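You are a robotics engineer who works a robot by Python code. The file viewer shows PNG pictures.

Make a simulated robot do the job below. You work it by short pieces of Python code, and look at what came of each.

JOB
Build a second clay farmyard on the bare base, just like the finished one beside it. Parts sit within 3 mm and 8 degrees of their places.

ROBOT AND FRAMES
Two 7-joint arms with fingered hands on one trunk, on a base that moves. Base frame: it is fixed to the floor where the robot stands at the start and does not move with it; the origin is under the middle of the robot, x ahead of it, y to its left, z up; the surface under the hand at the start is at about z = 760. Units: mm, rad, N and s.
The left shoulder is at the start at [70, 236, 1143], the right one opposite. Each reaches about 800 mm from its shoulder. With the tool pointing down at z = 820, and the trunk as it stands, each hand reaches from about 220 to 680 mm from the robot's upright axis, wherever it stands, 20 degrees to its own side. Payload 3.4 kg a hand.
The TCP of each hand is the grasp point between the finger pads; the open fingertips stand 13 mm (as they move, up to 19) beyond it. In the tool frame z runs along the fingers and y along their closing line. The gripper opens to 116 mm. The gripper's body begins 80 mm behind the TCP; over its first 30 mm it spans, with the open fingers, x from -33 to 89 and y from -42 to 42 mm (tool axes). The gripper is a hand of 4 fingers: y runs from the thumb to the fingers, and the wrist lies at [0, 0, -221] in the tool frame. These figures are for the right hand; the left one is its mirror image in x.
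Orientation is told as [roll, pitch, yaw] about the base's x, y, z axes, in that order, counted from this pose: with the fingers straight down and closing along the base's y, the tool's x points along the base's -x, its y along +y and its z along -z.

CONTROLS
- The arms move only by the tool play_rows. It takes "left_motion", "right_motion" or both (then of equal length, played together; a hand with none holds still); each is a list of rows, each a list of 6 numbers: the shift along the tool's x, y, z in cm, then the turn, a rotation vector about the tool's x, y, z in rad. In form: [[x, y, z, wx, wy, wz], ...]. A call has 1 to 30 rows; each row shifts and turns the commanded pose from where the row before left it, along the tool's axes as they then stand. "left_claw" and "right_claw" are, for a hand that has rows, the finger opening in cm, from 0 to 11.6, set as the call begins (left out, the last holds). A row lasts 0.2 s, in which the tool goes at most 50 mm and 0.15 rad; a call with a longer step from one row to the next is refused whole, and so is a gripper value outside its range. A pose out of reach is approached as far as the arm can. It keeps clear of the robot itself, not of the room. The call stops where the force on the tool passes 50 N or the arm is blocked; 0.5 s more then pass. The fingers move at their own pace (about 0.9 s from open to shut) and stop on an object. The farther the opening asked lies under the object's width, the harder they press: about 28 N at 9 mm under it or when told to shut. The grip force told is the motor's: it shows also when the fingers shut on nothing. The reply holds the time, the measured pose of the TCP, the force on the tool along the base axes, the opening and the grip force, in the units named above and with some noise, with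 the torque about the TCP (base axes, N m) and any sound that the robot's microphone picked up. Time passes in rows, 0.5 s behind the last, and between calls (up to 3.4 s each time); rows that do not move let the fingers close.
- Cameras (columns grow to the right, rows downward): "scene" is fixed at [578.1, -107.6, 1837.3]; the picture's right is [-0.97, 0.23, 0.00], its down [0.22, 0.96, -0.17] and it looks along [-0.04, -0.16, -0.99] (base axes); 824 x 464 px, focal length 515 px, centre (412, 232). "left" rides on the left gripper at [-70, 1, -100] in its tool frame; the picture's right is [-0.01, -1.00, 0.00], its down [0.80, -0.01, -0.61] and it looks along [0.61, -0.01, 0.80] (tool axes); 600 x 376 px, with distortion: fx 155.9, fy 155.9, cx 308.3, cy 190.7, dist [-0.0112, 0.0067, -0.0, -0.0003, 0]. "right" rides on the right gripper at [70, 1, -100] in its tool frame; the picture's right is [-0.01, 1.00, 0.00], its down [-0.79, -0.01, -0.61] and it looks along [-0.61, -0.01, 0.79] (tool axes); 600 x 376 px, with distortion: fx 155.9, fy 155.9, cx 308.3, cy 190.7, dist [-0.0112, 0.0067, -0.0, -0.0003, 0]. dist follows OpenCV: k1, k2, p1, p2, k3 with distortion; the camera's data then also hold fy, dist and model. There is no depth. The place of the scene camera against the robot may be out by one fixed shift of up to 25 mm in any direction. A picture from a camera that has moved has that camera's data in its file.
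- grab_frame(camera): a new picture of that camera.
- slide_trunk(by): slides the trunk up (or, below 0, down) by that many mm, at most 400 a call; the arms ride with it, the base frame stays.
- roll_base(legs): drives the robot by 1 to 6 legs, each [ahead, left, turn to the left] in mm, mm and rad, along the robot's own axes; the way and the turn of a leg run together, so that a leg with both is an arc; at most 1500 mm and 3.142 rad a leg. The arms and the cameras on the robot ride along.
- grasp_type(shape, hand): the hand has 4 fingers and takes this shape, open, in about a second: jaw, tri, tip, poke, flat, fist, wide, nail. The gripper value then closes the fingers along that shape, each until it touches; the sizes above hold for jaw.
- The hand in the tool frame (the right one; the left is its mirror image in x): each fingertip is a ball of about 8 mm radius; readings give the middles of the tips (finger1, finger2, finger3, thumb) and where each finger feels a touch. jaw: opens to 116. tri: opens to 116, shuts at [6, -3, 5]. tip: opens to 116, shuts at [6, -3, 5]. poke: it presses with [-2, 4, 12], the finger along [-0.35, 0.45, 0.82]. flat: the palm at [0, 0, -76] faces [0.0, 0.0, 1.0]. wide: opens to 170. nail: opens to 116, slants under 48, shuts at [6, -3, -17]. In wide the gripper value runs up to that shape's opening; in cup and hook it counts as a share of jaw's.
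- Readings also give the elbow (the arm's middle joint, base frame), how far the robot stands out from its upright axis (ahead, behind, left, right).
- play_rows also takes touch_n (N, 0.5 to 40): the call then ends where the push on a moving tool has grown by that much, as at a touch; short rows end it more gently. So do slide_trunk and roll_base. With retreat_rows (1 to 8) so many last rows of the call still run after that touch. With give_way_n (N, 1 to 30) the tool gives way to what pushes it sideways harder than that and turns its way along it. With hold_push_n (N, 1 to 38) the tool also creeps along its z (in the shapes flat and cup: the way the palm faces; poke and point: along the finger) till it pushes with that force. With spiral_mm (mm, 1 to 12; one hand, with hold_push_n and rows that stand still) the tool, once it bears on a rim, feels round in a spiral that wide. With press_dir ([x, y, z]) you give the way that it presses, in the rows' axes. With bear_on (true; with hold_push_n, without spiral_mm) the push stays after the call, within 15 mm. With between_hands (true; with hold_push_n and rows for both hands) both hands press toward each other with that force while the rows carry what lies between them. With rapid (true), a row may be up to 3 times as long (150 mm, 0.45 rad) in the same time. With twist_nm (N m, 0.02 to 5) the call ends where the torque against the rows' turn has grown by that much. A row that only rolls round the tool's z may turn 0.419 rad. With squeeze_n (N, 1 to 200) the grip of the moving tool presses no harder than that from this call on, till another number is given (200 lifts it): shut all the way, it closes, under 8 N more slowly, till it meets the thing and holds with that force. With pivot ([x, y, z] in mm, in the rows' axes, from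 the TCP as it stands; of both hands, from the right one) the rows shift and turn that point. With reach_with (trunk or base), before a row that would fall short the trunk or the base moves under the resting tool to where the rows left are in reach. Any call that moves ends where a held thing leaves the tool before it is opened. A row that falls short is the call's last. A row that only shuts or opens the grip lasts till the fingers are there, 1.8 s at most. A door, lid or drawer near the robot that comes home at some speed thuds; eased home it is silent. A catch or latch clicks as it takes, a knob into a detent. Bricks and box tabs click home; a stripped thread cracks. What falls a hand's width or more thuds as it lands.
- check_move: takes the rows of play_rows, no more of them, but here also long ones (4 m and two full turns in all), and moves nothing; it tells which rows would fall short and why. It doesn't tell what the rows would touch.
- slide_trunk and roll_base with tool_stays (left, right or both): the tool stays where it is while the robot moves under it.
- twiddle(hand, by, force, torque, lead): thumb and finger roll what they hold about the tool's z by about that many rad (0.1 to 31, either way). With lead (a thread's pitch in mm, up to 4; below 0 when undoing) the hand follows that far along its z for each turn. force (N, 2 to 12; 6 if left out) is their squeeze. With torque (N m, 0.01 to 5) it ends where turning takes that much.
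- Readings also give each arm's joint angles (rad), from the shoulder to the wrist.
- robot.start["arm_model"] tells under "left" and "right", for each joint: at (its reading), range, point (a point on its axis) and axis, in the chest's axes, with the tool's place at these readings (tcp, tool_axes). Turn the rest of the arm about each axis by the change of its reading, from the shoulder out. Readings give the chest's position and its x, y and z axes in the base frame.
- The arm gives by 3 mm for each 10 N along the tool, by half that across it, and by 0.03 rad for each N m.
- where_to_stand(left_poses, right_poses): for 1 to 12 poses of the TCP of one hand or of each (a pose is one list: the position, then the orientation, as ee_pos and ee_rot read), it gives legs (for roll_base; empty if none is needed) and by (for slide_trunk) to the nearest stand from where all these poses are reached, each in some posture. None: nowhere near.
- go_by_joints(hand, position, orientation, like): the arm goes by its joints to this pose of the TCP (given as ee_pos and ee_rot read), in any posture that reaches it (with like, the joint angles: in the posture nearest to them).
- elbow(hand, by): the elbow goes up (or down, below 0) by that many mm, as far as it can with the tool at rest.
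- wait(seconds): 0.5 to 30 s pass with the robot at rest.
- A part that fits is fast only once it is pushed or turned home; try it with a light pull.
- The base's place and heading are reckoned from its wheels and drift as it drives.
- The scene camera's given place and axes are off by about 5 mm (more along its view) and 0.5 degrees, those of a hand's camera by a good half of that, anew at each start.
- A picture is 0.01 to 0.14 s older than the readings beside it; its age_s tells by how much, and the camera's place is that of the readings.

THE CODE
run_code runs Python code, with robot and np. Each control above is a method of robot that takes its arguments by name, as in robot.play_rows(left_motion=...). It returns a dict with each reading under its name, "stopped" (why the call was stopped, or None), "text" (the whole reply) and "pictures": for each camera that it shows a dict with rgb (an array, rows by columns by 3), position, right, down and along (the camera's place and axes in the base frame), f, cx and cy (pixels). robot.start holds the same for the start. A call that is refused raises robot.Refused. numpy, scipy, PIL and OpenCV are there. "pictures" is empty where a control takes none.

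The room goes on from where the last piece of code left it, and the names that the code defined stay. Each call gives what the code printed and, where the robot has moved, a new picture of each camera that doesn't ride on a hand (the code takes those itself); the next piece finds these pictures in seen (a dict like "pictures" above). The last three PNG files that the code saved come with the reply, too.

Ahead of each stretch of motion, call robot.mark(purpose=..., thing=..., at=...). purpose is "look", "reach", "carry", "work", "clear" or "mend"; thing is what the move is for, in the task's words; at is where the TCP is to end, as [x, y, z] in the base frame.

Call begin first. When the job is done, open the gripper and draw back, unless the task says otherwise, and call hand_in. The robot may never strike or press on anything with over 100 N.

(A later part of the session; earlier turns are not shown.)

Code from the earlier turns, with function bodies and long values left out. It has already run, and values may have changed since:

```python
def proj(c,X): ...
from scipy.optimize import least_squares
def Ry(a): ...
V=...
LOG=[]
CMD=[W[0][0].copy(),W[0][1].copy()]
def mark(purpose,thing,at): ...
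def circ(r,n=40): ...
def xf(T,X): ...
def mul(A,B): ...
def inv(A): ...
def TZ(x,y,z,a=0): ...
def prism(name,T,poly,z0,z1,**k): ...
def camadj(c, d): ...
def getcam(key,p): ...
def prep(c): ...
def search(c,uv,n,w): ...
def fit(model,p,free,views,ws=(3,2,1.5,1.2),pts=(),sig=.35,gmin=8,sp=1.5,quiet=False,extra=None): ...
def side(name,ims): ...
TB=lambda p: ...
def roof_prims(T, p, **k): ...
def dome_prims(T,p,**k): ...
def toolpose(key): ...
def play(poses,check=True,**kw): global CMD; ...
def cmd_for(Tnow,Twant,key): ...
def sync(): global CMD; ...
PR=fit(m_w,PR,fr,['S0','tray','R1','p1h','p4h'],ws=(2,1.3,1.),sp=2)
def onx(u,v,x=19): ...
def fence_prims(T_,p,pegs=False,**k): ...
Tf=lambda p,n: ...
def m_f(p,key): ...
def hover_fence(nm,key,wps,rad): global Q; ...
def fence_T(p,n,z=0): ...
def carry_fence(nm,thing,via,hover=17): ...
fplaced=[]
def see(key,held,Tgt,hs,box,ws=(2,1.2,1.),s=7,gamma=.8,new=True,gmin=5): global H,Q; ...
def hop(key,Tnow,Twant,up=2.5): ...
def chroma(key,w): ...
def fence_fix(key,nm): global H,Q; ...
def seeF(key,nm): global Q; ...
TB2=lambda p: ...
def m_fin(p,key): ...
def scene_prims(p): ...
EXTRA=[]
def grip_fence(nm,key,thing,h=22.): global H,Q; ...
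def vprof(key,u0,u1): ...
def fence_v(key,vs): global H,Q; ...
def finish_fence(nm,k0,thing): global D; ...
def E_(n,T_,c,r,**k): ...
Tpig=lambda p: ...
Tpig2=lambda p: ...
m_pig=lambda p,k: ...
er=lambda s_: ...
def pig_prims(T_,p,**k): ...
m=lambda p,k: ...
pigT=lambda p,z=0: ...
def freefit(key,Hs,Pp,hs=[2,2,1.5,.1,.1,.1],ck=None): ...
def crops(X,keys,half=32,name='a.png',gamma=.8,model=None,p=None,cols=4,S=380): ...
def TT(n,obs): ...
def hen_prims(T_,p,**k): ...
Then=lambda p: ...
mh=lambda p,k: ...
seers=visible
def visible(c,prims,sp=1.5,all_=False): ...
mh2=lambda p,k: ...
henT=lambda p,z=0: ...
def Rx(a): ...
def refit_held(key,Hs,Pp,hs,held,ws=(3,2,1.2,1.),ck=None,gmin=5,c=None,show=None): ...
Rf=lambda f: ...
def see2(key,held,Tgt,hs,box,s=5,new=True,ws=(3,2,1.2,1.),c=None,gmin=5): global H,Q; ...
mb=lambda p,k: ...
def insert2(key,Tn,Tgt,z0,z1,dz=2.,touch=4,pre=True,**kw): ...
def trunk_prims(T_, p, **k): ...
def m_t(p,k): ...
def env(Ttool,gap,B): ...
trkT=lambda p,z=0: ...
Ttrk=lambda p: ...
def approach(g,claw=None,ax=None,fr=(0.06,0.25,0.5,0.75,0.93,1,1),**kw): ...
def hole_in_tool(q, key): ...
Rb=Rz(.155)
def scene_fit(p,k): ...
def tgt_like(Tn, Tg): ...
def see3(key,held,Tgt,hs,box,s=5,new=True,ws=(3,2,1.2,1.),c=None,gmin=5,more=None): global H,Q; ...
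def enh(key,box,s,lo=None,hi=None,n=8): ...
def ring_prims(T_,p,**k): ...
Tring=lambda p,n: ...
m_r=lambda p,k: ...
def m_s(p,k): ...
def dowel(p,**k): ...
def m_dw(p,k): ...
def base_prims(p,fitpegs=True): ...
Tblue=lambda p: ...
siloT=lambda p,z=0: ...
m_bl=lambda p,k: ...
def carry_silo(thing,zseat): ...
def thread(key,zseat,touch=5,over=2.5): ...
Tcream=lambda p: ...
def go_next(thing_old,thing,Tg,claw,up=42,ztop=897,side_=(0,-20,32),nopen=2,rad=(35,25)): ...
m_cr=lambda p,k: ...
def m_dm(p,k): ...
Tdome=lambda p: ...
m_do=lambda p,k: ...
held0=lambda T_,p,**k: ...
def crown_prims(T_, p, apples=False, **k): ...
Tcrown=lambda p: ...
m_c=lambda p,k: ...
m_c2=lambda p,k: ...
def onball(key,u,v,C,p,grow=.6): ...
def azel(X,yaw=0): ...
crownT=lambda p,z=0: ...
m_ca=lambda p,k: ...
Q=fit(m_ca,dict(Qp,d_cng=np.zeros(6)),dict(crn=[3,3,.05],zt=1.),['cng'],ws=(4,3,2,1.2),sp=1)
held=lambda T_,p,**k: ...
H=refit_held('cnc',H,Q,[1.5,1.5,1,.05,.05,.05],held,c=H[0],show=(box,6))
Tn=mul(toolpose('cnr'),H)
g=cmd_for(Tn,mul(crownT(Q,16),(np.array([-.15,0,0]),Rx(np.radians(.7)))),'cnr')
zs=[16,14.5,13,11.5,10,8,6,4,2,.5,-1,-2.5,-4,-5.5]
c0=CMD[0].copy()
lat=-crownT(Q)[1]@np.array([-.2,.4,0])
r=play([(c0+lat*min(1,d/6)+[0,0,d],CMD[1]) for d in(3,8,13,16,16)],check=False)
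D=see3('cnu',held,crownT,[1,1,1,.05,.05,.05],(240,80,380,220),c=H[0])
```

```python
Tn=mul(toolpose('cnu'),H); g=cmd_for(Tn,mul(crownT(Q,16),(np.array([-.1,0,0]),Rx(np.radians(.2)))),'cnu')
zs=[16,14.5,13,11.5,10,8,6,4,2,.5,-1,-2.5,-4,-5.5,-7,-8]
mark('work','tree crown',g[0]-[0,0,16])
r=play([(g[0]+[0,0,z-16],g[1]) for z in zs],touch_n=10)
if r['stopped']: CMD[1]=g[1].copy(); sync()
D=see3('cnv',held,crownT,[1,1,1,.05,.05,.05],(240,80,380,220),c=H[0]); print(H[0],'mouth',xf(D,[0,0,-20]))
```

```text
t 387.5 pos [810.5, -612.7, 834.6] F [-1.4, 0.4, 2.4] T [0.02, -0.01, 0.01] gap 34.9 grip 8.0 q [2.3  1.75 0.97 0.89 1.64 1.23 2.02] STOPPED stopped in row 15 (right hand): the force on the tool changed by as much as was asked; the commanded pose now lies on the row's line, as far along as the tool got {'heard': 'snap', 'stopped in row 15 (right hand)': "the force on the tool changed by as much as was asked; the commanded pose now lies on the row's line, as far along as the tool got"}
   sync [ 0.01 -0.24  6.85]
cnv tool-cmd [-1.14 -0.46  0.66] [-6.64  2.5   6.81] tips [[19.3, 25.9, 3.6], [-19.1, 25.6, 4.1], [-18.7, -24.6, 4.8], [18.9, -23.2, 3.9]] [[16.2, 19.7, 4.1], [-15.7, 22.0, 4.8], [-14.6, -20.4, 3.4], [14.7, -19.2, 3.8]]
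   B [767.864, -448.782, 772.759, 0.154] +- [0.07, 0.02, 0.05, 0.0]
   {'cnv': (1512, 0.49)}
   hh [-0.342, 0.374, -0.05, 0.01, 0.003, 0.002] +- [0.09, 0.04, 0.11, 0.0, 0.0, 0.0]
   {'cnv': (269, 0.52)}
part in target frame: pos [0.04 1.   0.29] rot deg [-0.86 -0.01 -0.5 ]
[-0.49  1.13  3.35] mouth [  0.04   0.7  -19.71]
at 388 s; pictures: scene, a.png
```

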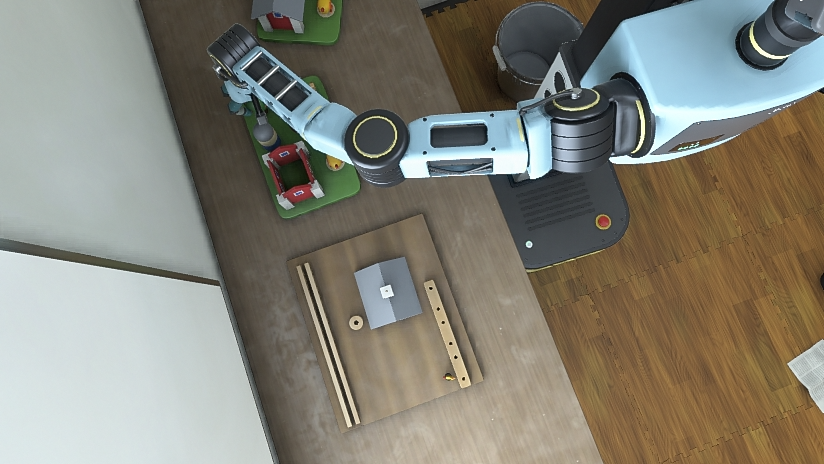

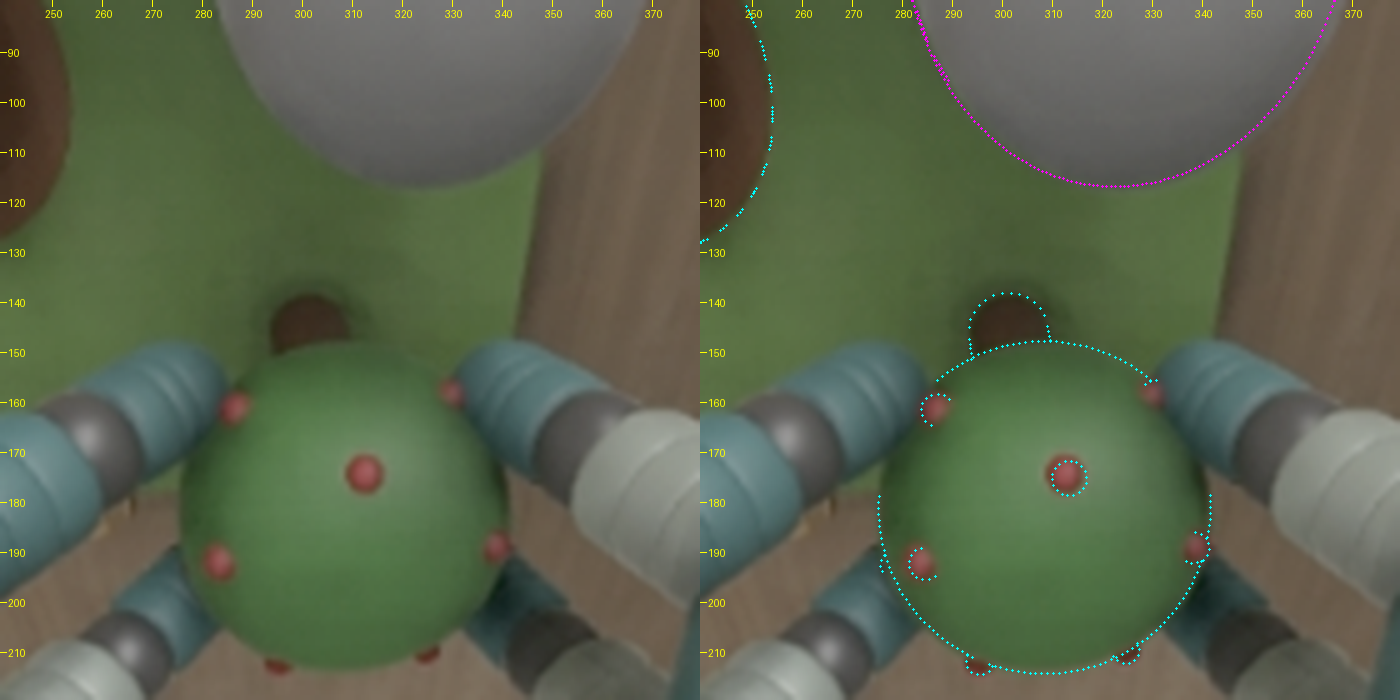

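```python
mark('work','tree crown',CMD[0]+[0,0,3])
c0=CMD[0].copy()
r=play([(c0+[0,0,d],CMD[1]) for d in(1,2,2.7,2.7,2.7,2.7)],check=False)
D=see3('cnw',held,crownT,[1,1,1,.05,.05,.05],(240,80,380,220),c=H[0]); print(H[0])
```

```text
t 388.8 pos [810.9, -614.3, 835.1] F [-0.32, -0.29, -0.45] T [0.0, -0.03, -0.01] gap 34.9 grip 7.6 q [2.3  1.75 0.97 0.9  1.64 1.24 2.01]  {'heard': 'pop'}
cnw tool-cmd [-0.74 -0.98 -0.47] [-6.9   0.26  6.73] tips [[19.3, 25.9, 3.6], [-19.1, 25.6, 4.1], [-18.7, -24.6, 4.8], [18.9, -23.2, 3.9]] [[15.7, 20.1, 4.5], [-15.0, 21.7, 4.4], [-14.5, -20.0, 3.4], [14.7, -19.2, 4.4]]
   B [767.824, -448.222, 772.869, 0.155] +- [0.07, 0.02, 0.05, 0.0]
   {'cnw': (1498, 0.5)}
   hh [0.155, -0.008, -0.059, -0.004, -0.002, -0.011] +- [0.09, 0.04, 0.11, 0.0, 0.0, 0.0]
   {'cnw': (258, 0.45)}
part in target frame: pos [1.03 1.14 1.79] rot deg [-0.6  -0.25  0.08]
[-0.34  1.12  3.29]
at 389 s; pictures: scene, a.png
```

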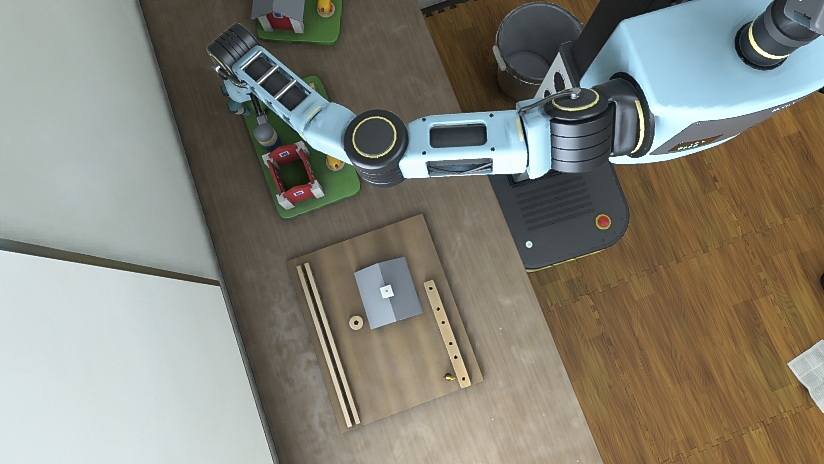

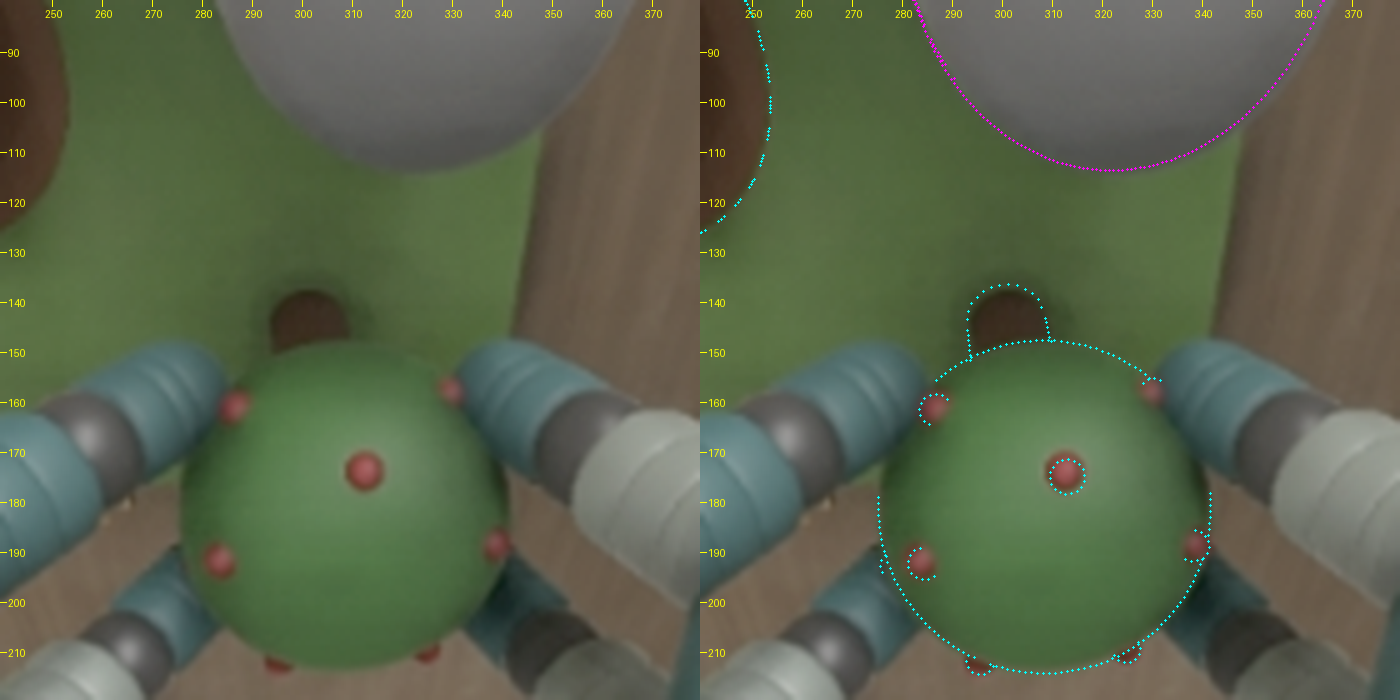

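```python
def basefit(key,Hs):
    sf=lambda p,k:base_prims(p)+sum([fence_prims(fence_T(p,n,1.5),p,fit=True) for n in fplaced],[])+pig_prims(pigT(p),p)+trunk_prims(trkT(p),p)[:1]+dome_prims(siloT(p,57.3),p)[:1]+crown_prims(mul(toolpose(key),Hs),dict(p,cr=p['cr']+2),fit=False)
    return fit(sf,dict(PR),dict(B=[3,3,2,.01]),[key],ws=(4,2,1.2,1.),sp=1,quiet=True),sf
def differ(k0,k1):
    q0,sf=basefit(k0,H); q1,_=basefit(k1,H); c0=getcam(k0,q0); c1=getcam(k1,q1); prep(V[k0]); prep(V[k1])
    pr=sf(q0,k0); D=mul(TB(q1),inv(TB(q0))); rows=[]
    occ=crown_prims(mul(toolpose(k1),H),dict(q1,cr=q1['cr']+2))
    for k,I,X,uv in visible(c0,pr,.7):
        tg=proj(c0,X+.2*pr[k].tang(I,c0['position']))-uv; tg/=np.linalg.norm(tg,axis=1)[:,None]+1e-12; n=np.c_[-tg[:,1],tg[:,0]]
        t0,g0=search(V[k0],uv,n,1.2); X1=xf(D,X); uv1=proj(c1,X1)+n*t0[:,None]; t1,g1=search(V[k1],uv1,n,1.2)
        ok=(g0>7)&(g1>7)&(abs(t0)<1.2)&(abs(t1)<1.2)&(abs(g0-g1)<.3*g0)&~occ[0].hides(np.array(c1['position']),X1)
        for j in np.where(ok)[0]: rows.append((pr[k].name=='tk',X1[j],n[j],t1[j]))
    tk=np.array([r[0] for r in rows]); X=np.array([r[1] for r in rows]); n=np.array([r[2] for r in rows]); t=np.array([r[3] for r in rows])
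    b=proj(c1,X); J=np.stack([((proj(camadj(c1,np.eye(6)[i]*.1),X)-b)*n).sum(1)/.1 for i in range(6)],1)
    s=least_squares(lambda d:np.r_[(J[~tk]@d-t[~tk])/.1,d/[2,2,2,5,5,5]],np.zeros(6),loss='soft_l1'); e=t-J@s.x
    out=[]
    A=np.stack([((proj(c1,X[tk]+Rb[:,i]*.1)-b[tk])*n[tk]).sum(1)/.1 for i in range(3)],1)
    x=np.linalg.lstsq(A[:,:2],e[tk],rcond=None)[0]
    print(k0,k1,'rest rms',round(float(np.median(abs(e[~tk]))*1.48),3),'n',tk.sum(),'trunk shift on the ground (X,Y) mm',x,'rms',round(float(np.std(e[tk]-A[:,:2]@x)),3))
for a,b in(('cna','cnr'),('cna','cnu'),('cnr','cnu'),('cnb','cnp'),('cnb','cnq'),('cnb','cns'),('cnb','cnt'),('cnb','cnv'),('cnb','cnw'),('cnv','cnw')): differ(a,b)
side('a.png',[enh(k,(285,125,320,155),8) for k in('cnb','cnq','cns','cnt','cnv','cnw')])
side('b.png',[enh(k,(285,122,320,155),12) for k in('cna','cnr','cnu')])
```

```text
cna cnr rest rms 0.191 n 37 trunk shift on the ground (X,Y) mm [-0.1   0.08] rms 0.255
cna cnu rest rms 0.175 n 42 trunk shift on the ground (X,Y) mm [-0.15  0.16] rms 0.198
cnr cnu rest rms 0.197 n 39 trunk shift on the ground (X,Y) mm [0.04 0.12] rms 0.212
cnb cnp rest rms 0.141 n 28 trunk shift on the ground (X,Y) mm [-0.09  0.02] rms 0.087
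cnb cnq rest rms 0.234 n 23 trunk shift on the ground (X,Y) mm [-0.22  0.16] rms 0.09
cnb cns rest rms 0.184 n 24 trunk shift on the ground (X,Y) mm [-0.04  0.01] rms 0.125
cnb cnt rest rms 0.249 n 19 trunk shift on the ground (X,Y) mm [-0.4   0.35] rms 0.129
cnb cnv rest rms 0.241 n 20 trunk shift on the ground (X,Y) mm [-0.31  0.24] rms 0.118
cnb cnw rest rms 0.278 n 20 trunk shift on the ground (X,Y) mm [ 0.17 -0.7 ] rms 0.118
cnv cnw rest rms 0.182 n 21 trunk shift on the ground (X,Y) mm [ 0.3  -0.75] rms 0.132
at 389 s; pictures: a.png, b.png
```

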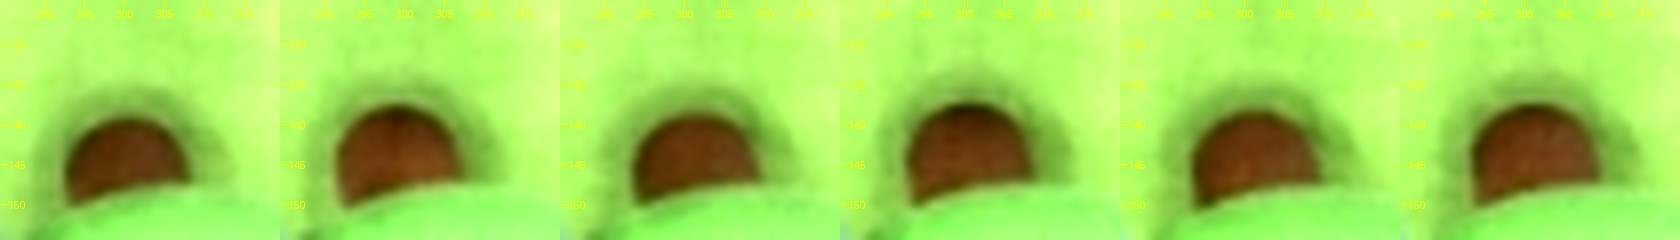

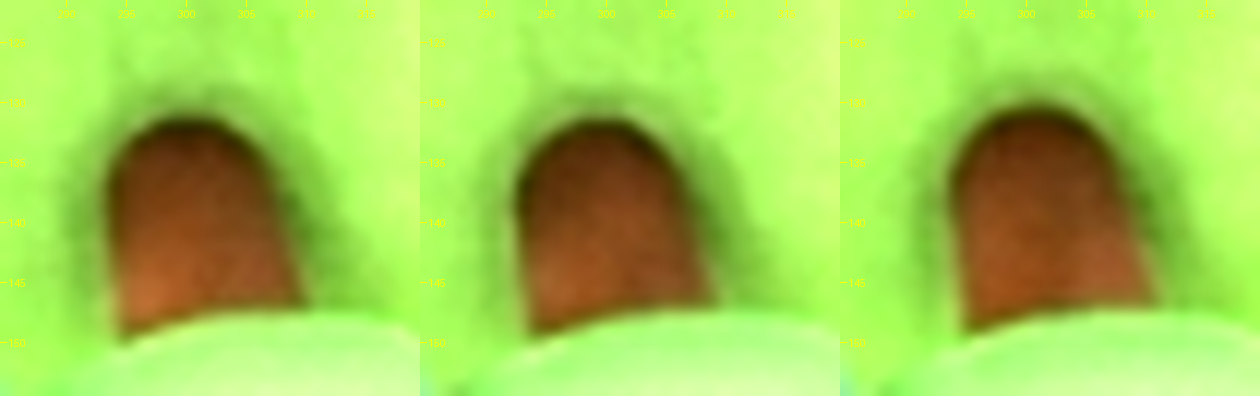

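```python
mark('work','tree crown',CMD[0]+[0,0,16])
c0=CMD[0].copy(); lat=-crownT(Q)[1]@np.array([.4,.6,0])
r=play([(c0+lat*min(1,d/5)+[0,0,d],CMD[1]) for d in(2,6,11,15,17,17)],check=False)
D=see3('cnx',held,crownT,[1,1,1,.05,.05,.05],(240,80,380,220),c=H[0]); print(H[0],'mouth',xf(D,[0,0,-20]))
side('b.png',[enh(k,(280,118,325,155),10) for k in('cna','cnu','cnx')])
```

```text
t 390.2 pos [809.8, -612.1, 853.1] F [0.3, 0.3, -1.3] T [-0.01, 0.03, 0.03] gap 34.9 grip 7.6 q [2.28 1.72 0.96 0.94 1.65 1.27 2.  ]  
cnx tool-cmd [-2.16 -0.75 -0.48] [-6.54 -0.69  7.25] tips [[19.3, 25.9, 3.6], [-19.1, 25.6, 4.1], [-18.7, -24.6, 4.8], [18.9, -23.2, 3.9]] [[15.8, 19.8, 4.5], [-16.3, 22.4, 4.3], [-15.6, -20.1, 4.0], [14.5, -19.1, 3.7]]
   B [766.77, -449.062, 772.561, 0.153] +- [0.07, 0.03, 0.06, 0.0]
   {'cnx': (1291, 0.47)}
   hh [0.009, 0.07, 0.05, -0.004, 0.003, -0.001] +- [0.08, 0.04, 0.1, 0.0, 0.0, 0.0]
   {'cnx': (266, 0.4)}
part in target frame: pos [-0.52  0.67 19.05] rot deg [-0.3  -0.09  0.33]
[-0.33  1.19  3.34] mouth [-0.49  0.57 -0.95]
at 390 s; pictures: scene, a.png, b.png
```

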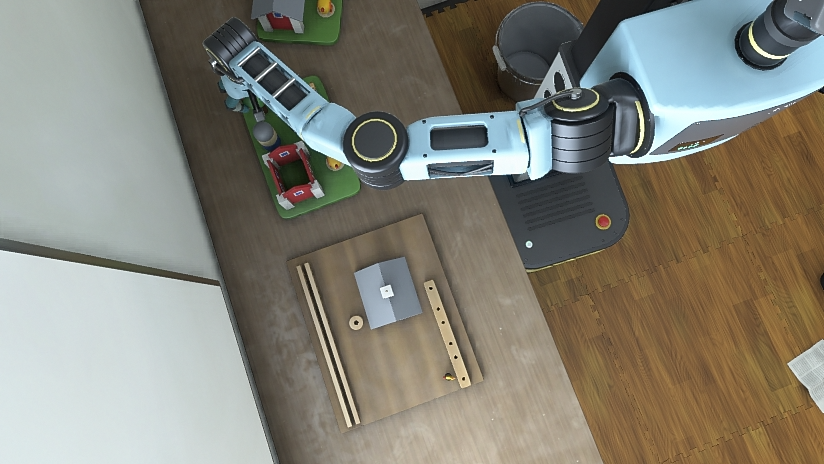

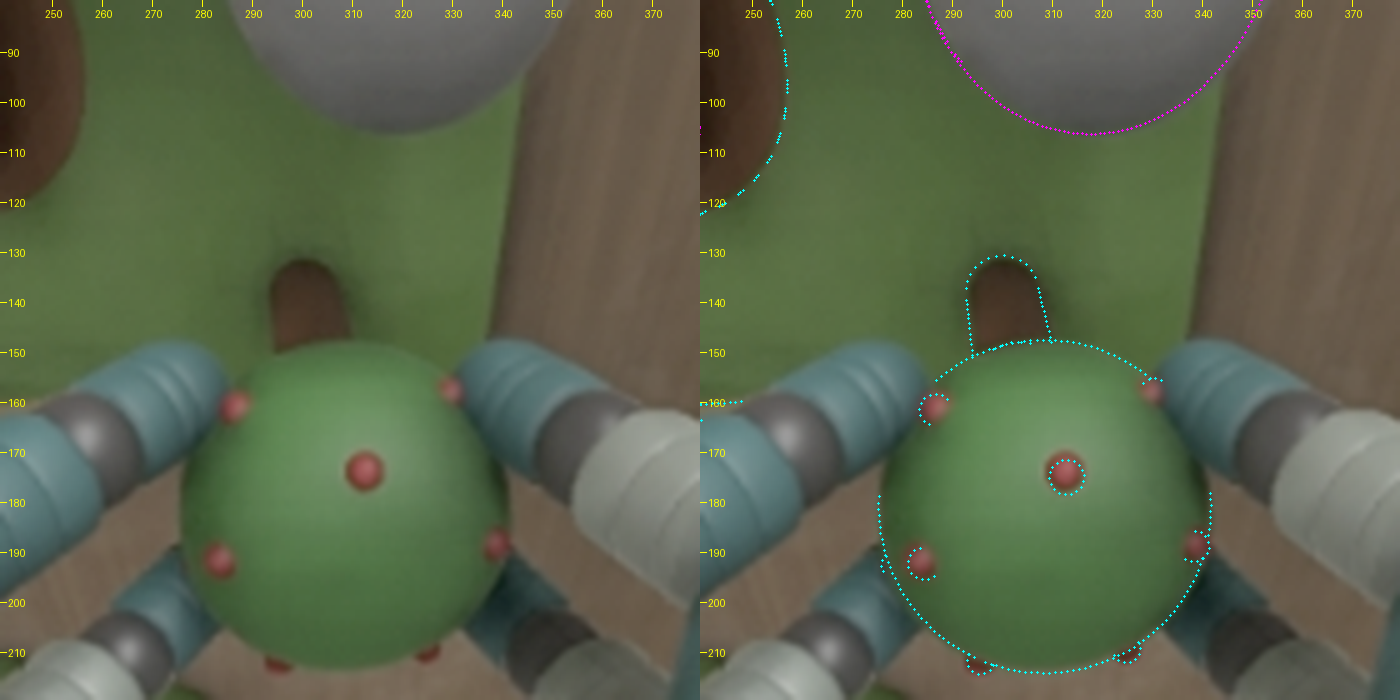

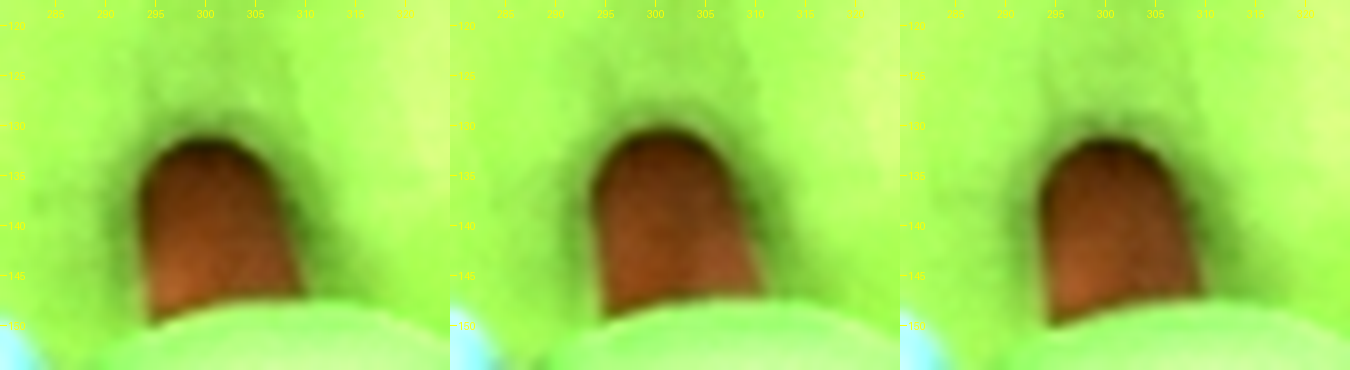

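```python
for a,b in(('cna','cnx'),('cnu','cnx'),('cnr','cnx')): differ(a,b)
for L in LOG[-14:]:
    print(L['time'],L['right_ee_pos'],L['right_ft_force'],L['right_torque'],L.get('heard'))
```

```text
cna cnx rest rms 0.19 n 47 trunk shift on the ground (X,Y) mm [ 0.24 -0.63] rms 0.17
cnu cnx rest rms 0.18 n 40 trunk shift on the ground (X,Y) mm [ 0.37 -0.77] rms 0.174
cnr cnx rest rms 0.19 n 49 trunk shift on the ground (X,Y) mm [ 0.33 -0.72] rms 0.254
361.8 [615.1, 5.3, 839.9] [-0.5, 0.2, -0.7] [0.0, -0.01, -0.01] None
363.6 [617.7, 7.0, 792.2] [-0.9, 0.4, -0.4] [0.01, 0.02, -0.01] None
366.2 [617.6, 6.5, 792.0] [-0.2, 0.5, 0.2] [0.0, -0.02, -0.03] None
370.8 [808.6, -612.0, 853.7] [0.1, 0.0, -1.2] [0.03, -0.02, 0.03] None
374.3 [809.8, -612.0, 834.5] [-0.3, 0.8, 1.7] [0.01, 0.01, 0.01] None
375.5 [809.7, -611.9, 834.0] [-0.5, 0.0, 9.2] [0.03, 0.0, 0.01] None
377.1 [811.6, -612.7, 838.4] [0.0, 0.1, -0.8] [0.03, -0.02, 0.02] pop
378.3 [809.5, -613.1, 853.7] [-0.1, 1.4, -1.2] [0.0, 0.0, -0.03] None
381.7 [809.7, -613.0, 834.1] [-0.7, 0.5, 2.8] [0.04, 0.02, 0.0] snap
382.8 [811.4, -613.2, 837.4] [-0.2, -0.1, -1.1] [-0.01, -0.02, 0.03] pop
384.0 [809.0, -613.2, 854.3] [0.2, -0.3, -0.6] [0.01, 0.0, -0.01] None
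387.5 [810.5, -612.7, 834.6] [-1.4, 0.4, 2.4] [0.02, -0.01, 0.01] snap
388.8 [810.9, -614.3, 835.1] [-0.1, 0.6, 0.3] [0.0, -0.03, -0.01] pop
390.2 [809.8, -612.1, 853.1] [0.3, 0.3, -1.3] [-0.01, 0.03, 0.03] None
at 390 s; pictures: none, as the robot has not moved
```

```python
Tn=mul(toolpose('cnx'),H); g=cmd_for(Tn,mul(crownT(Q,16),(np.array([.1,.1,0]),Rx(np.radians(-.1)))),'cnx'); print(g[0]-CMD[0])
zs=[16,14.5,13,11.5,10,8,6,4,2,.5,-1,-2.5,-4,-5.5]
mark('work','tree crown',g[0]-[0,0,16])
r=play([(g[0]+[0,0,z-16],g[1]) for z in zs],touch_n=7)
if r['stopped']: CMD[1]=g[1].copy(); sync()
D=see3('cny',held,crownT,[1,1,1,.05,.05,.05],(240,80,380,220),c=H[0]); print(H[0],'mouth',xf(D,[0,0,-20]))
for a,b in(('cnb','cny'),('cns','cny'),('cnv','cny')): differ(a,b)
```

```text
[-0.48 -0.71 -3.04]
t 393.5 pos [810.6, -613.4, 836.3] F [-1.8, 1.7, 2.5] T [0.05, 0.05, 0.0] gap 35.0 grip 8.4 q [2.3  1.75 0.98 0.91 1.65 1.23 2.01] STOPPED stopped in row 14 (right hand): the force on the tool changed by as much as was asked; the commanded pose now lies on the row's line, as far along as the tool got {'heard': 'snap', 'stopped in row 14 (right hand)': "the force on the tool changed by as much as was asked; the commanded pose now lies on the row's line, as far along as the tool got"}
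   sync [0.12 0.4  5.59]
cny tool-cmd [-1.2  -1.4  -0.71] [-1.71 -4.67  4.89] tips [[19.3, 25.9, 3.6], [-19.1, 25.6, 4.1], [-18.7, -24.6, 4.8], [18.9, -23.2, 3.9]] [[15.7, 19.5, 3.4], [-15.9, 21.5, 4.1], [-15.2, -19.7, 4.0], [15.3, -19.1, 3.9]]
   B [767.919, -448.42, 772.945, 0.151] +- [0.06, 0.03, 0.05, 0.0]
   {'cny': (1423, 0.48)}
   hh [-0.006, 0.042, -0.178, 0.005, 0.003, 0.006] +- [0.09, 0.04, 0.11, 0.0, 0.0, 0.0]
   {'cny': (259, 0.46)}
part in target frame: pos [ 0.92  0.34 -0.33] rot deg [-0.07  0.45 -0.36]
[-0.33  1.23  3.16] mouth [  0.76   0.31 -20.33]
cnb cny rest rms 0.151 n 21 trunk shift on the ground (X,Y) mm [ 0.02 -0.13] rms 0.12
cns cny rest rms 0.163 n 29 trunk shift on the ground (X,Y) mm [ 0.04 -0.08] rms 0.104
cnv cny rest rms 0.247 n 31 trunk shift on the ground (X,Y) mm [ 0.27 -0.26] rms 0.092
at 394 s; pictures: scene, a.png
```

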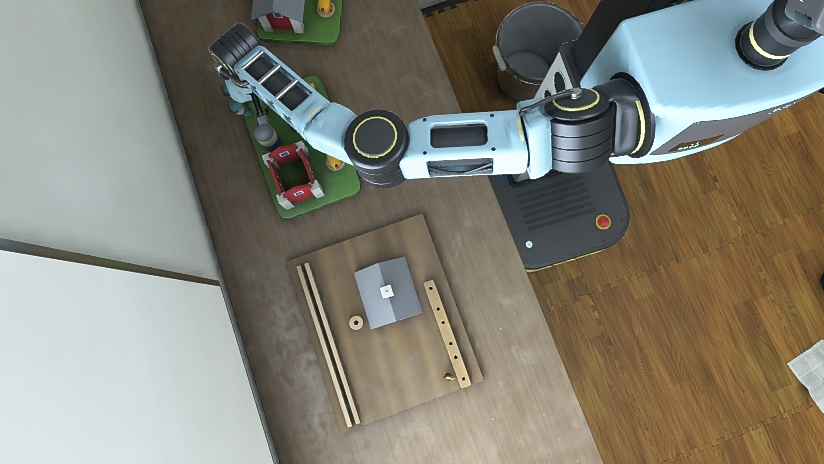

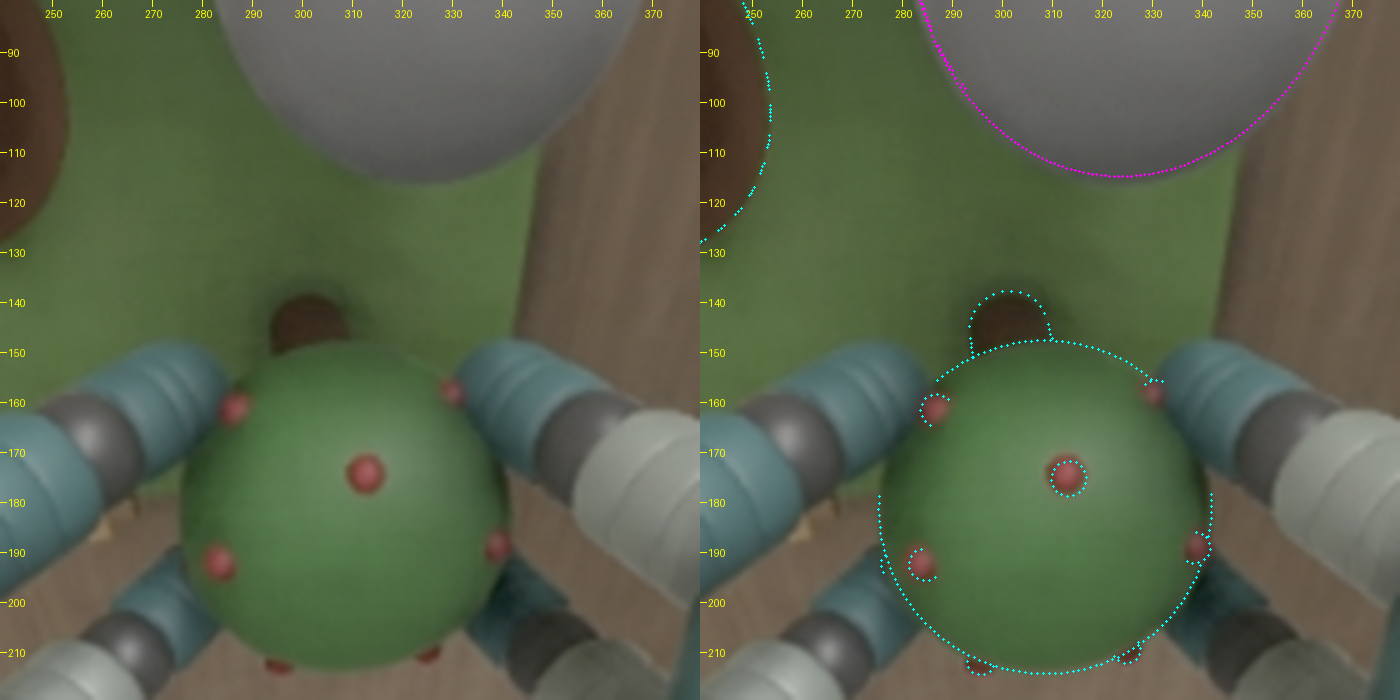

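```python
EXTRA.append(lambda p:crown_prims(crownT(p,-.3),p,True,fit=False))
Troof=lambda p:TZ(p['roof'][0],p['roof'][1],p['zt']+p['re'],p['roof'][2])
PR.update(rpr=np.array(2.),rph=np.array(9.))
def roof2(T_,p,**k):
    h=p['rr']-p['re']
    return roof_prims(T_,p,**k)+[prism('rpeg',T_,circ(p['rpr'],12),h+p['ch'],h+p['ch']+p['rph'],**k)]
m_rf=lambda p,k:roof2(Troof(p),p)
RK=['crh','crg','trh','trg','blh','blg','doh','henh','pigh','R1','tray','F1h']
df={'d_'+k:[1.5,1.5,1.5,3,3,3] for k in RK if k not in('R1','tray')}
Qr=fit(m_rf,dict(PR),dict(roof=[2,2,.02],**df),RK,ws=(4,3),quiet=True,sp=3)
Qr=fit(m_rf,Qr,dict(roof=[2,2,.02],rw=1,rl=1,re=1,rr=1,rth=1,cw=1,ch=1,rpr=.5,rph=2,**df),RK,ws=(2.5,1.5,1.2),sp=3,quiet=True)
print({k:np.round(Qr[k],3) for k in('roof','rw','rl','re','rr','rth','cw','ch','rpr','rph')})
crops([631,-176,795],['crh','trh','trg','blh','blg','pigh'],65,model=m_rf,p=Qr,cols=3,S=520)
crops([631,-176,818],['crh','crg','trh','blh','blg','F1h','tray','R1'],20,model=m_rf,p=Qr,name='b.png')
```

```text
{'roof': array([ 630.97, -175.83,    0.09]), 'rw': np.float64(54.578), 'rl': np.float64(59.928), 're': np.float64(4.431), 'rr': np.float64(38.376), 'rth': np.float64(4.118), 'cw': np.float64(21.461), 'ch': np.float64(15.432), 'rpr': np.float64(2.21), 'rph': np.float64(9.101)}
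at 394 s; pictures: a.png, b.png
```

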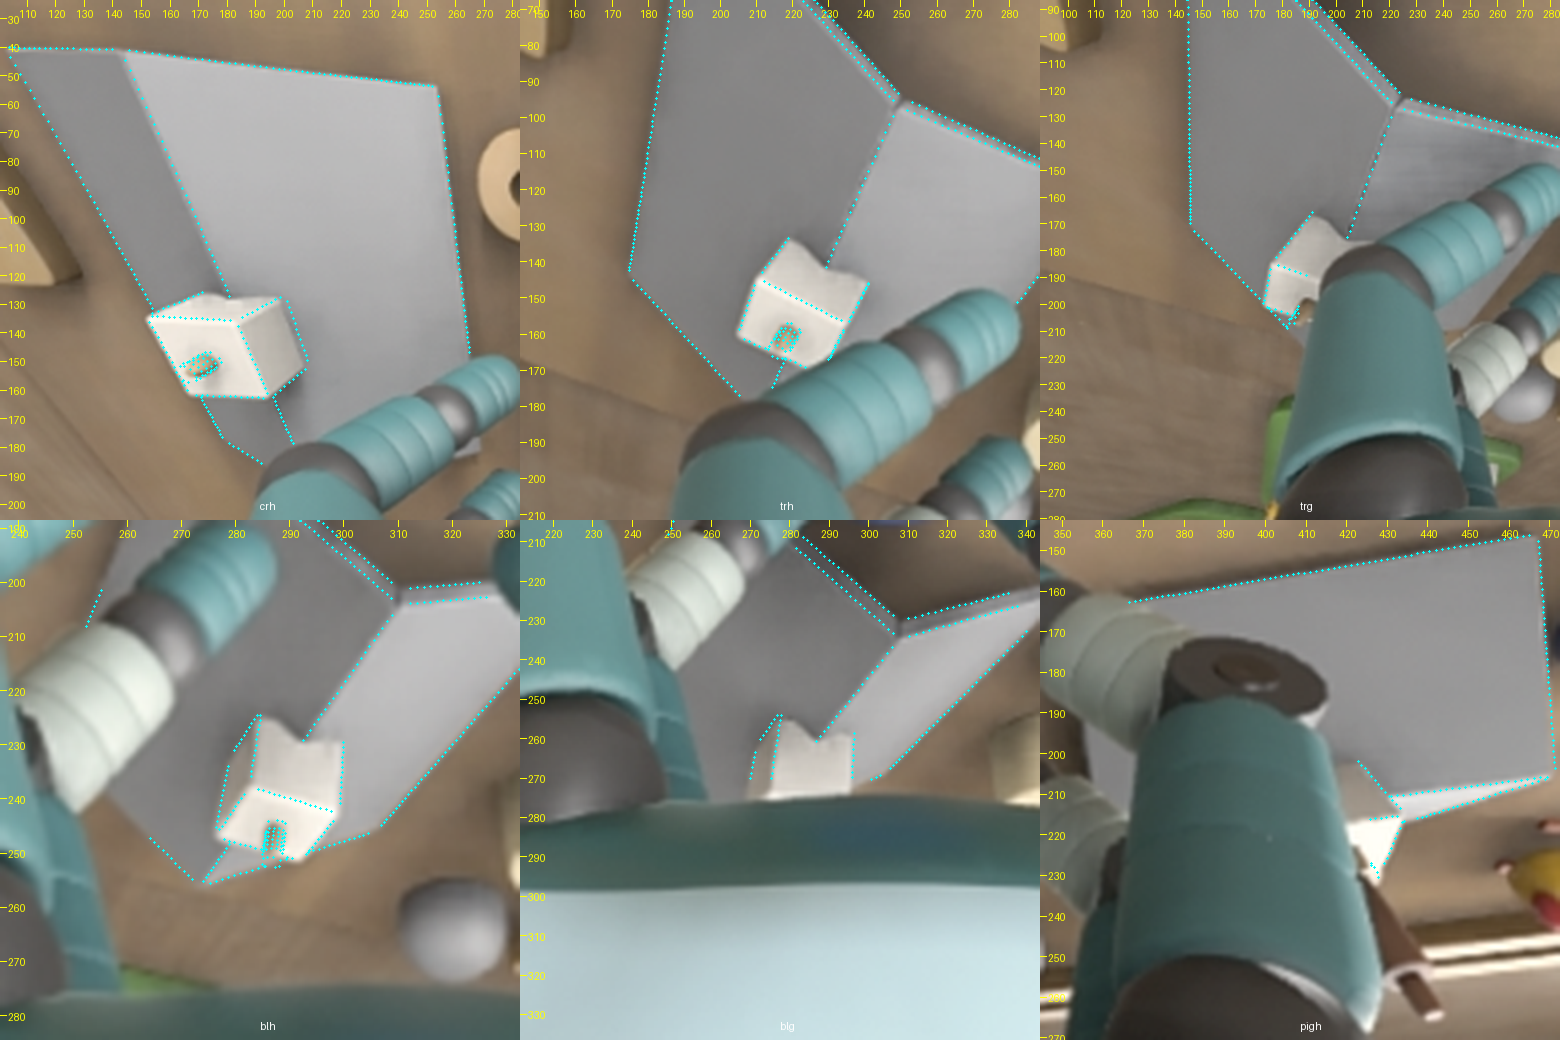

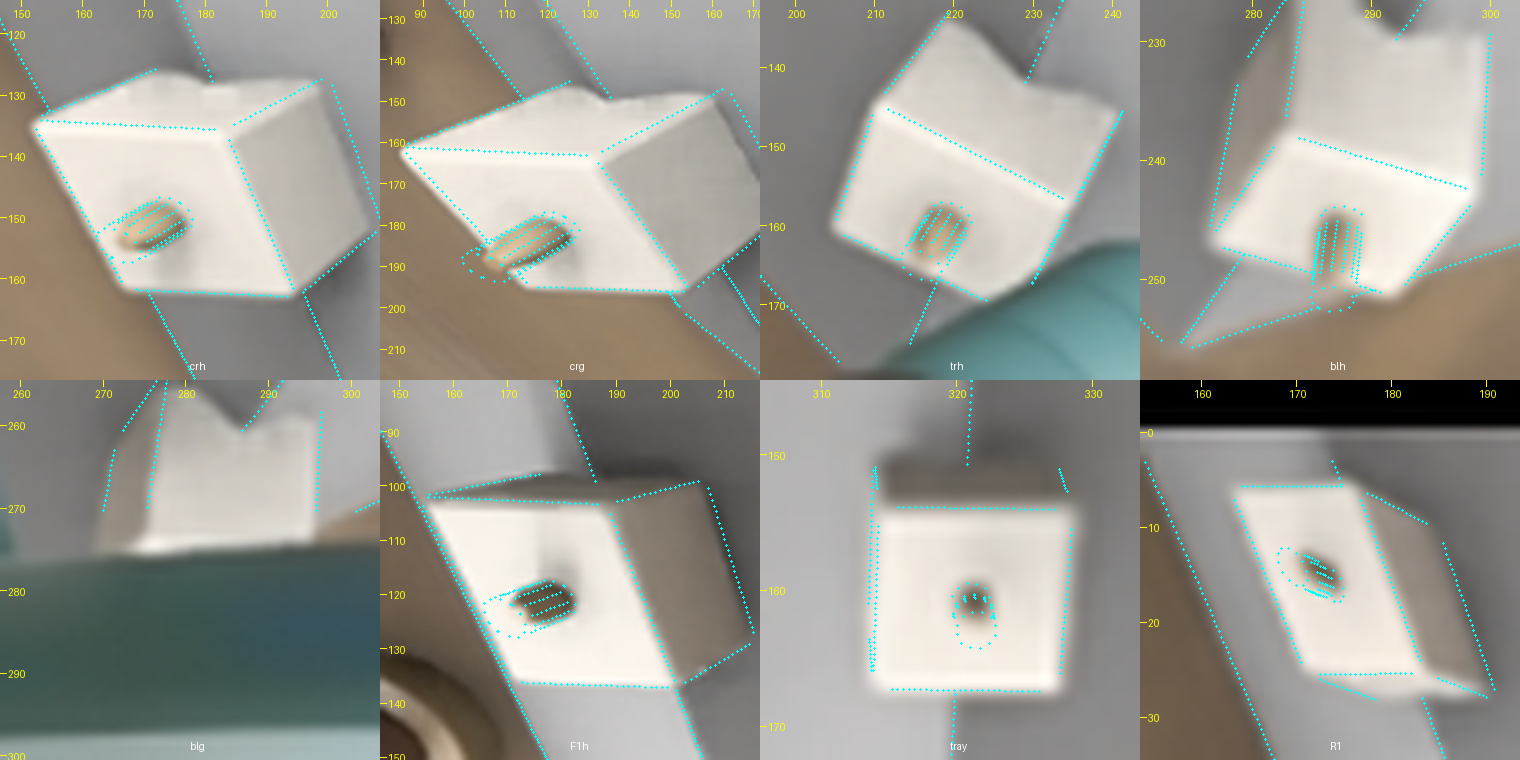

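```python
for k in('roof','rw','rl','re','rr','rth','cw','ch','rpr'): PR[k]=np.array(Qr[k])
PR['rph']=np.array(8.)
Xv=[550,9,782]
print(seers(Xv,330))
crops(Xv,['cnh','cng','blh','blg','F3h','F3g','F2h','F2g','p4h','tray','R1','henh'],22)
Q2=dict(PR,rf2=np.array([0,0,58.,0]))
m_rf2=lambda p,k:roof_prims(mul(TB2(p),TZ(*p['rf2'])),p)
Q2=fit(m_rf2,Q2,dict(rf2=[2,2,2,.03]),['m1','m2'],ws=(3,2,1.2),sp=1.5)
crops(xf(TB2(PR),[0,0,120]),['m1','m2'],24,name='b.png',S=600)
```

```text
[(110, 'cnc', [232.0, 109.0]), (110, 'cng', [233.0, 109.0]), (153, 'F3g', [279.0, 171.0]), (154, 'blh', [318.0, 12.0]), (155, 'cnh', [252.0, 94.0]), (171, 'F3h', [276.0, 162.0]), (198, 'F2g', [287.0, 225.0]), (202, 'p4g', [440.0, 174.0]), (213, 'F2h', [284.0, 210.0]), (230, 'p4h', [422.0, 145.0]), (252, 'w4g', [512.0, 183.0]), (253, 'henc', [421.0, 188.0]), (256, 'F1g', [291.0, 256.0]), (256, 'heng', [421.0, 188.0]), (269, 'F1h', [290.0, 241.0]), (275, 'w4h', [470.0, 164.0]), (290, 'henh', [405.0, 170.0]), (299, 'w3g', [456.0, 236.0]), (324, 'p3g', [417.0, 258.0]), (330, 'w3h', [445.0, 213.0])]
   rf2 [-0.038, 0.012, 58.288, 0.002] +- [0.0349, 0.0289, 0.0458, 0.0007]
   {'m1': (310, 0.14), 'm2': (409, 0.3)}
at 394 s; pictures: a.png, b.png
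```

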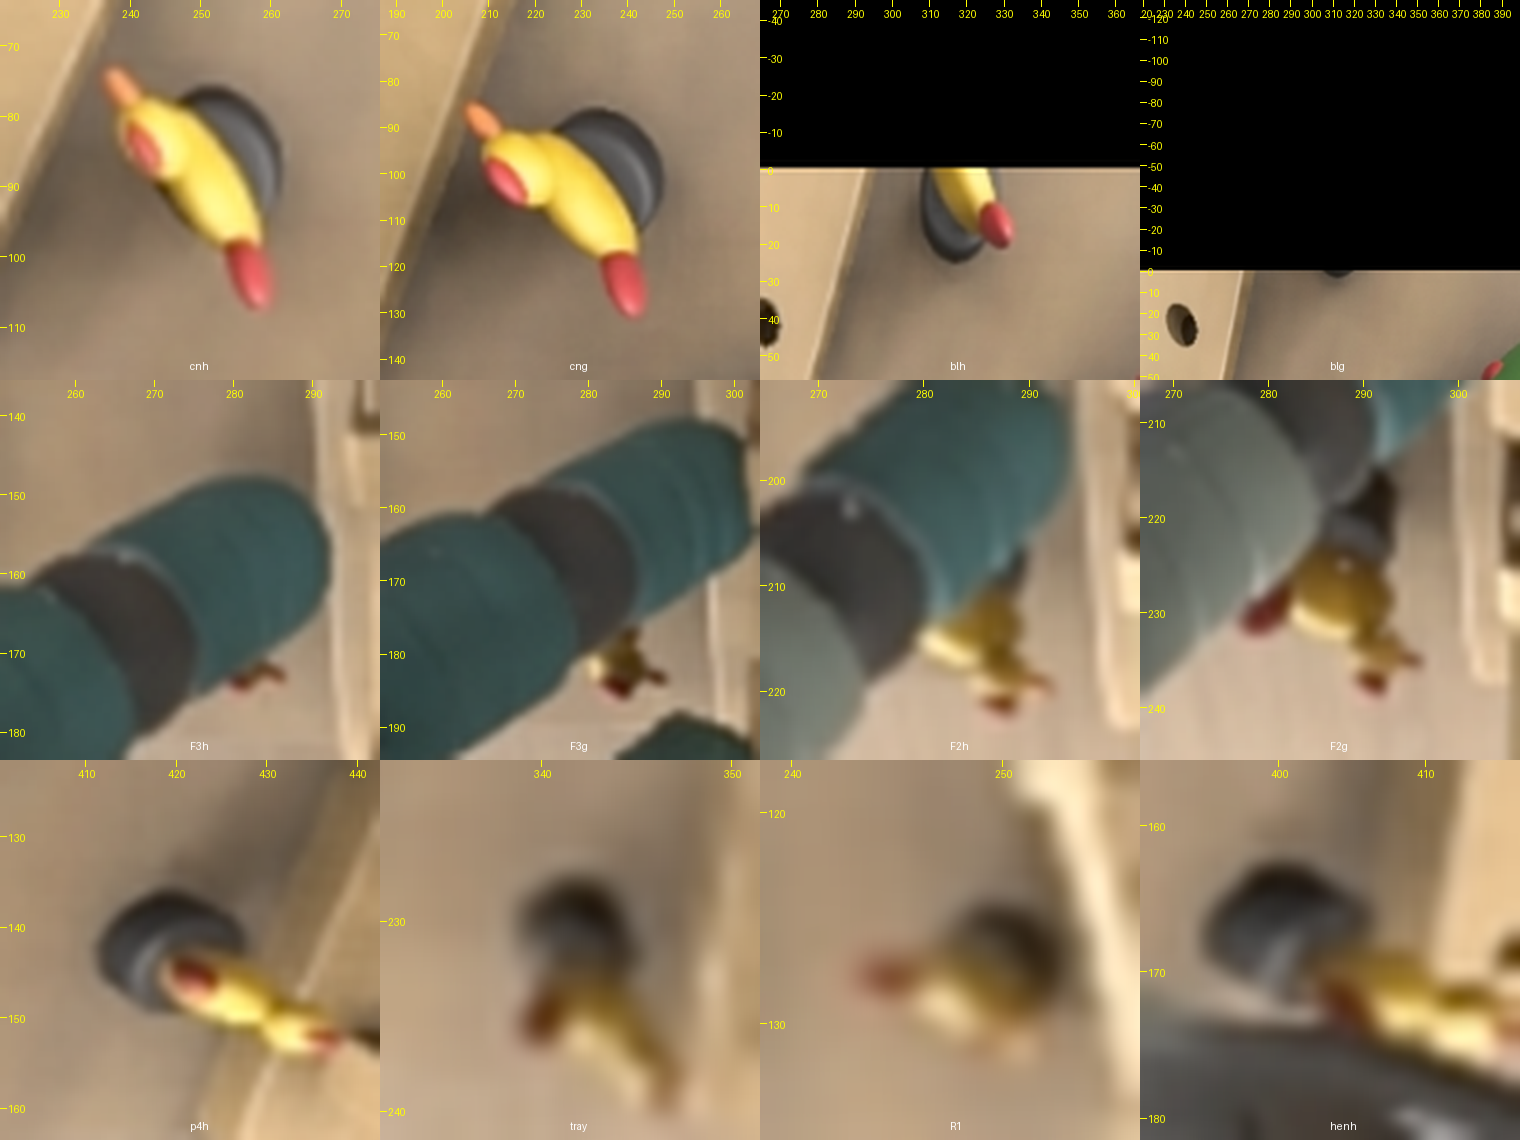

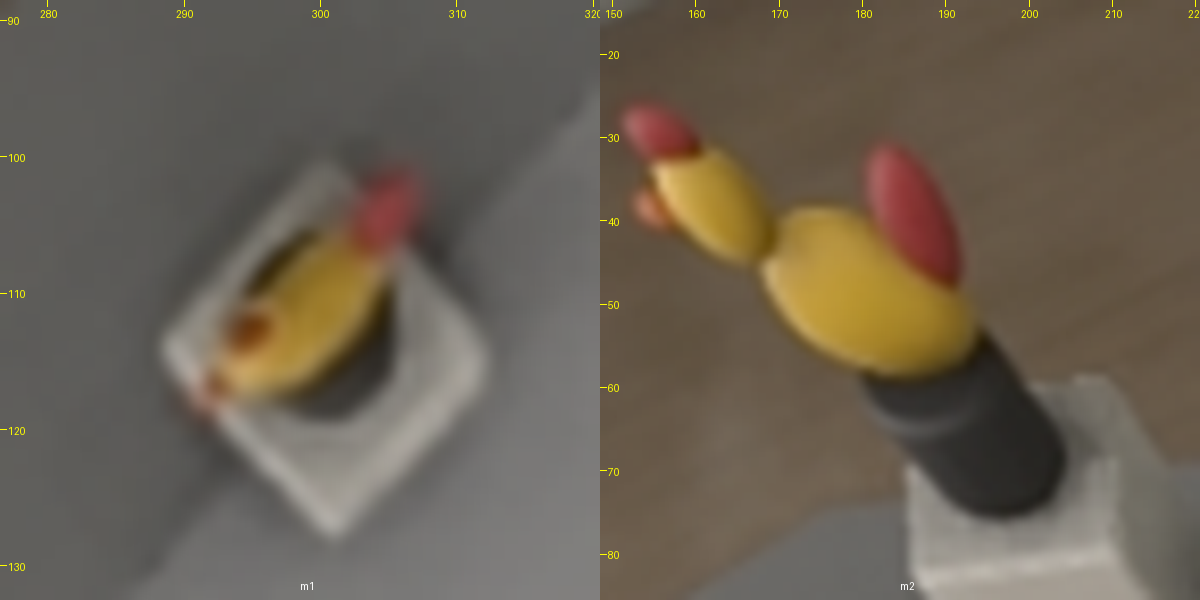

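```python
a=TT('tail',[('cnh',257,102.5),('cng',239.5,124),('blh',327.7,14.5),('F2g',279.5,230),('p4h',422,145.3),('R1',244.5,127.7),('tray',340,235)])
b=TT('comb',[('cnh',242,84.5),('cng',214,101.5),('F2g',291,237.3),('F2h',287.3,221.3),('p4h',436,152.5),('F3g',284,185)])
c=TT('beak',[('cnh',238.5,75.5),('cng',208.5,88.5),('F2g',294.8,235),('F2h',291,219.3),('F3g',289,183)])
d=TT('body',[('cnh',250,89.5),('cng',230,105.5),('F2g',287.5,228),('p4h',424,147),('R1',248,128)])
print(np.arctan2(*(c-a)[1::-1]))
def vane_prims(T_,p,**k):
    pr=[prism('vf',T_,circ(p['vfr'],28),0,p['vfh'],**k),E_('vb',T_,[p['vbc'][0],0,p['vbc'][1]],p['vbr'],**k),E_('vh',T_,[p['vhc'][0],0,p['vhc'][1]],p['vhr'],**k),
        E_('vc',T_,[p['vcc'][0],0,p['vcc'][1]],p['vcr'],**k),E_('vk',T_,[p['vkc'][0],0,p['vkc'][1]],p['vkr'],**k)]
    pr.append(E_('vt',mul(T_,(np.array([p['vtc'][0],0,p['vtc'][1]]),Ry(float(p['vta'])))),[0,0,0],p['vtr'],**k))
    return pr
Tvane=lambda p:TZ(p['vane'][0],p['vane'][1],p['zt'],p['vane'][2])
yaw=np.arctan2(*(c-a)[1::-1]); T0=TZ(d[0],d[1],PR['zt'],yaw)
for n,x in(('tail',a),('comb',b),('beak',c),('body',d)): print(n,xf(inv(T0),x))
```

```text
tail [556.8    8.37 790.66] [[0.4, 1.5], [0.8, 0.3], [-0.6, 4.0], [1.2, -0.1], [-0.6, 1.6], [0.2, 0.1], [0.1, -0.0]]
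comb [542.94  12.23 797.78] [[1.0, 2.2], [1.2, 1.1], [0.7, 0.5], [0.7, -0.5], [-0.5, 1.3], [0.1, -0.7]]
beak [538.56  13.86 792.93] [[1.6, 2.5], [2.4, 1.1], [0.9, 0.5], [0.7, -0.2], [0.5, 0.3]]
body [548.71  10.47 785.02] [[1.3, 2.1], [1.3, 1.6], [0.5, -0.3], [0.4, 0.4], [0.6, 0.2]]
2.849115745082977
tail [-8.35 -0.32 22.96]
comb [ 6.04 -0.01 30.08]
beak [10.7  -0.32 25.23]
body [ 0.    0.   17.32]
at 394 s; pictures: none, as the robot has not moved
```

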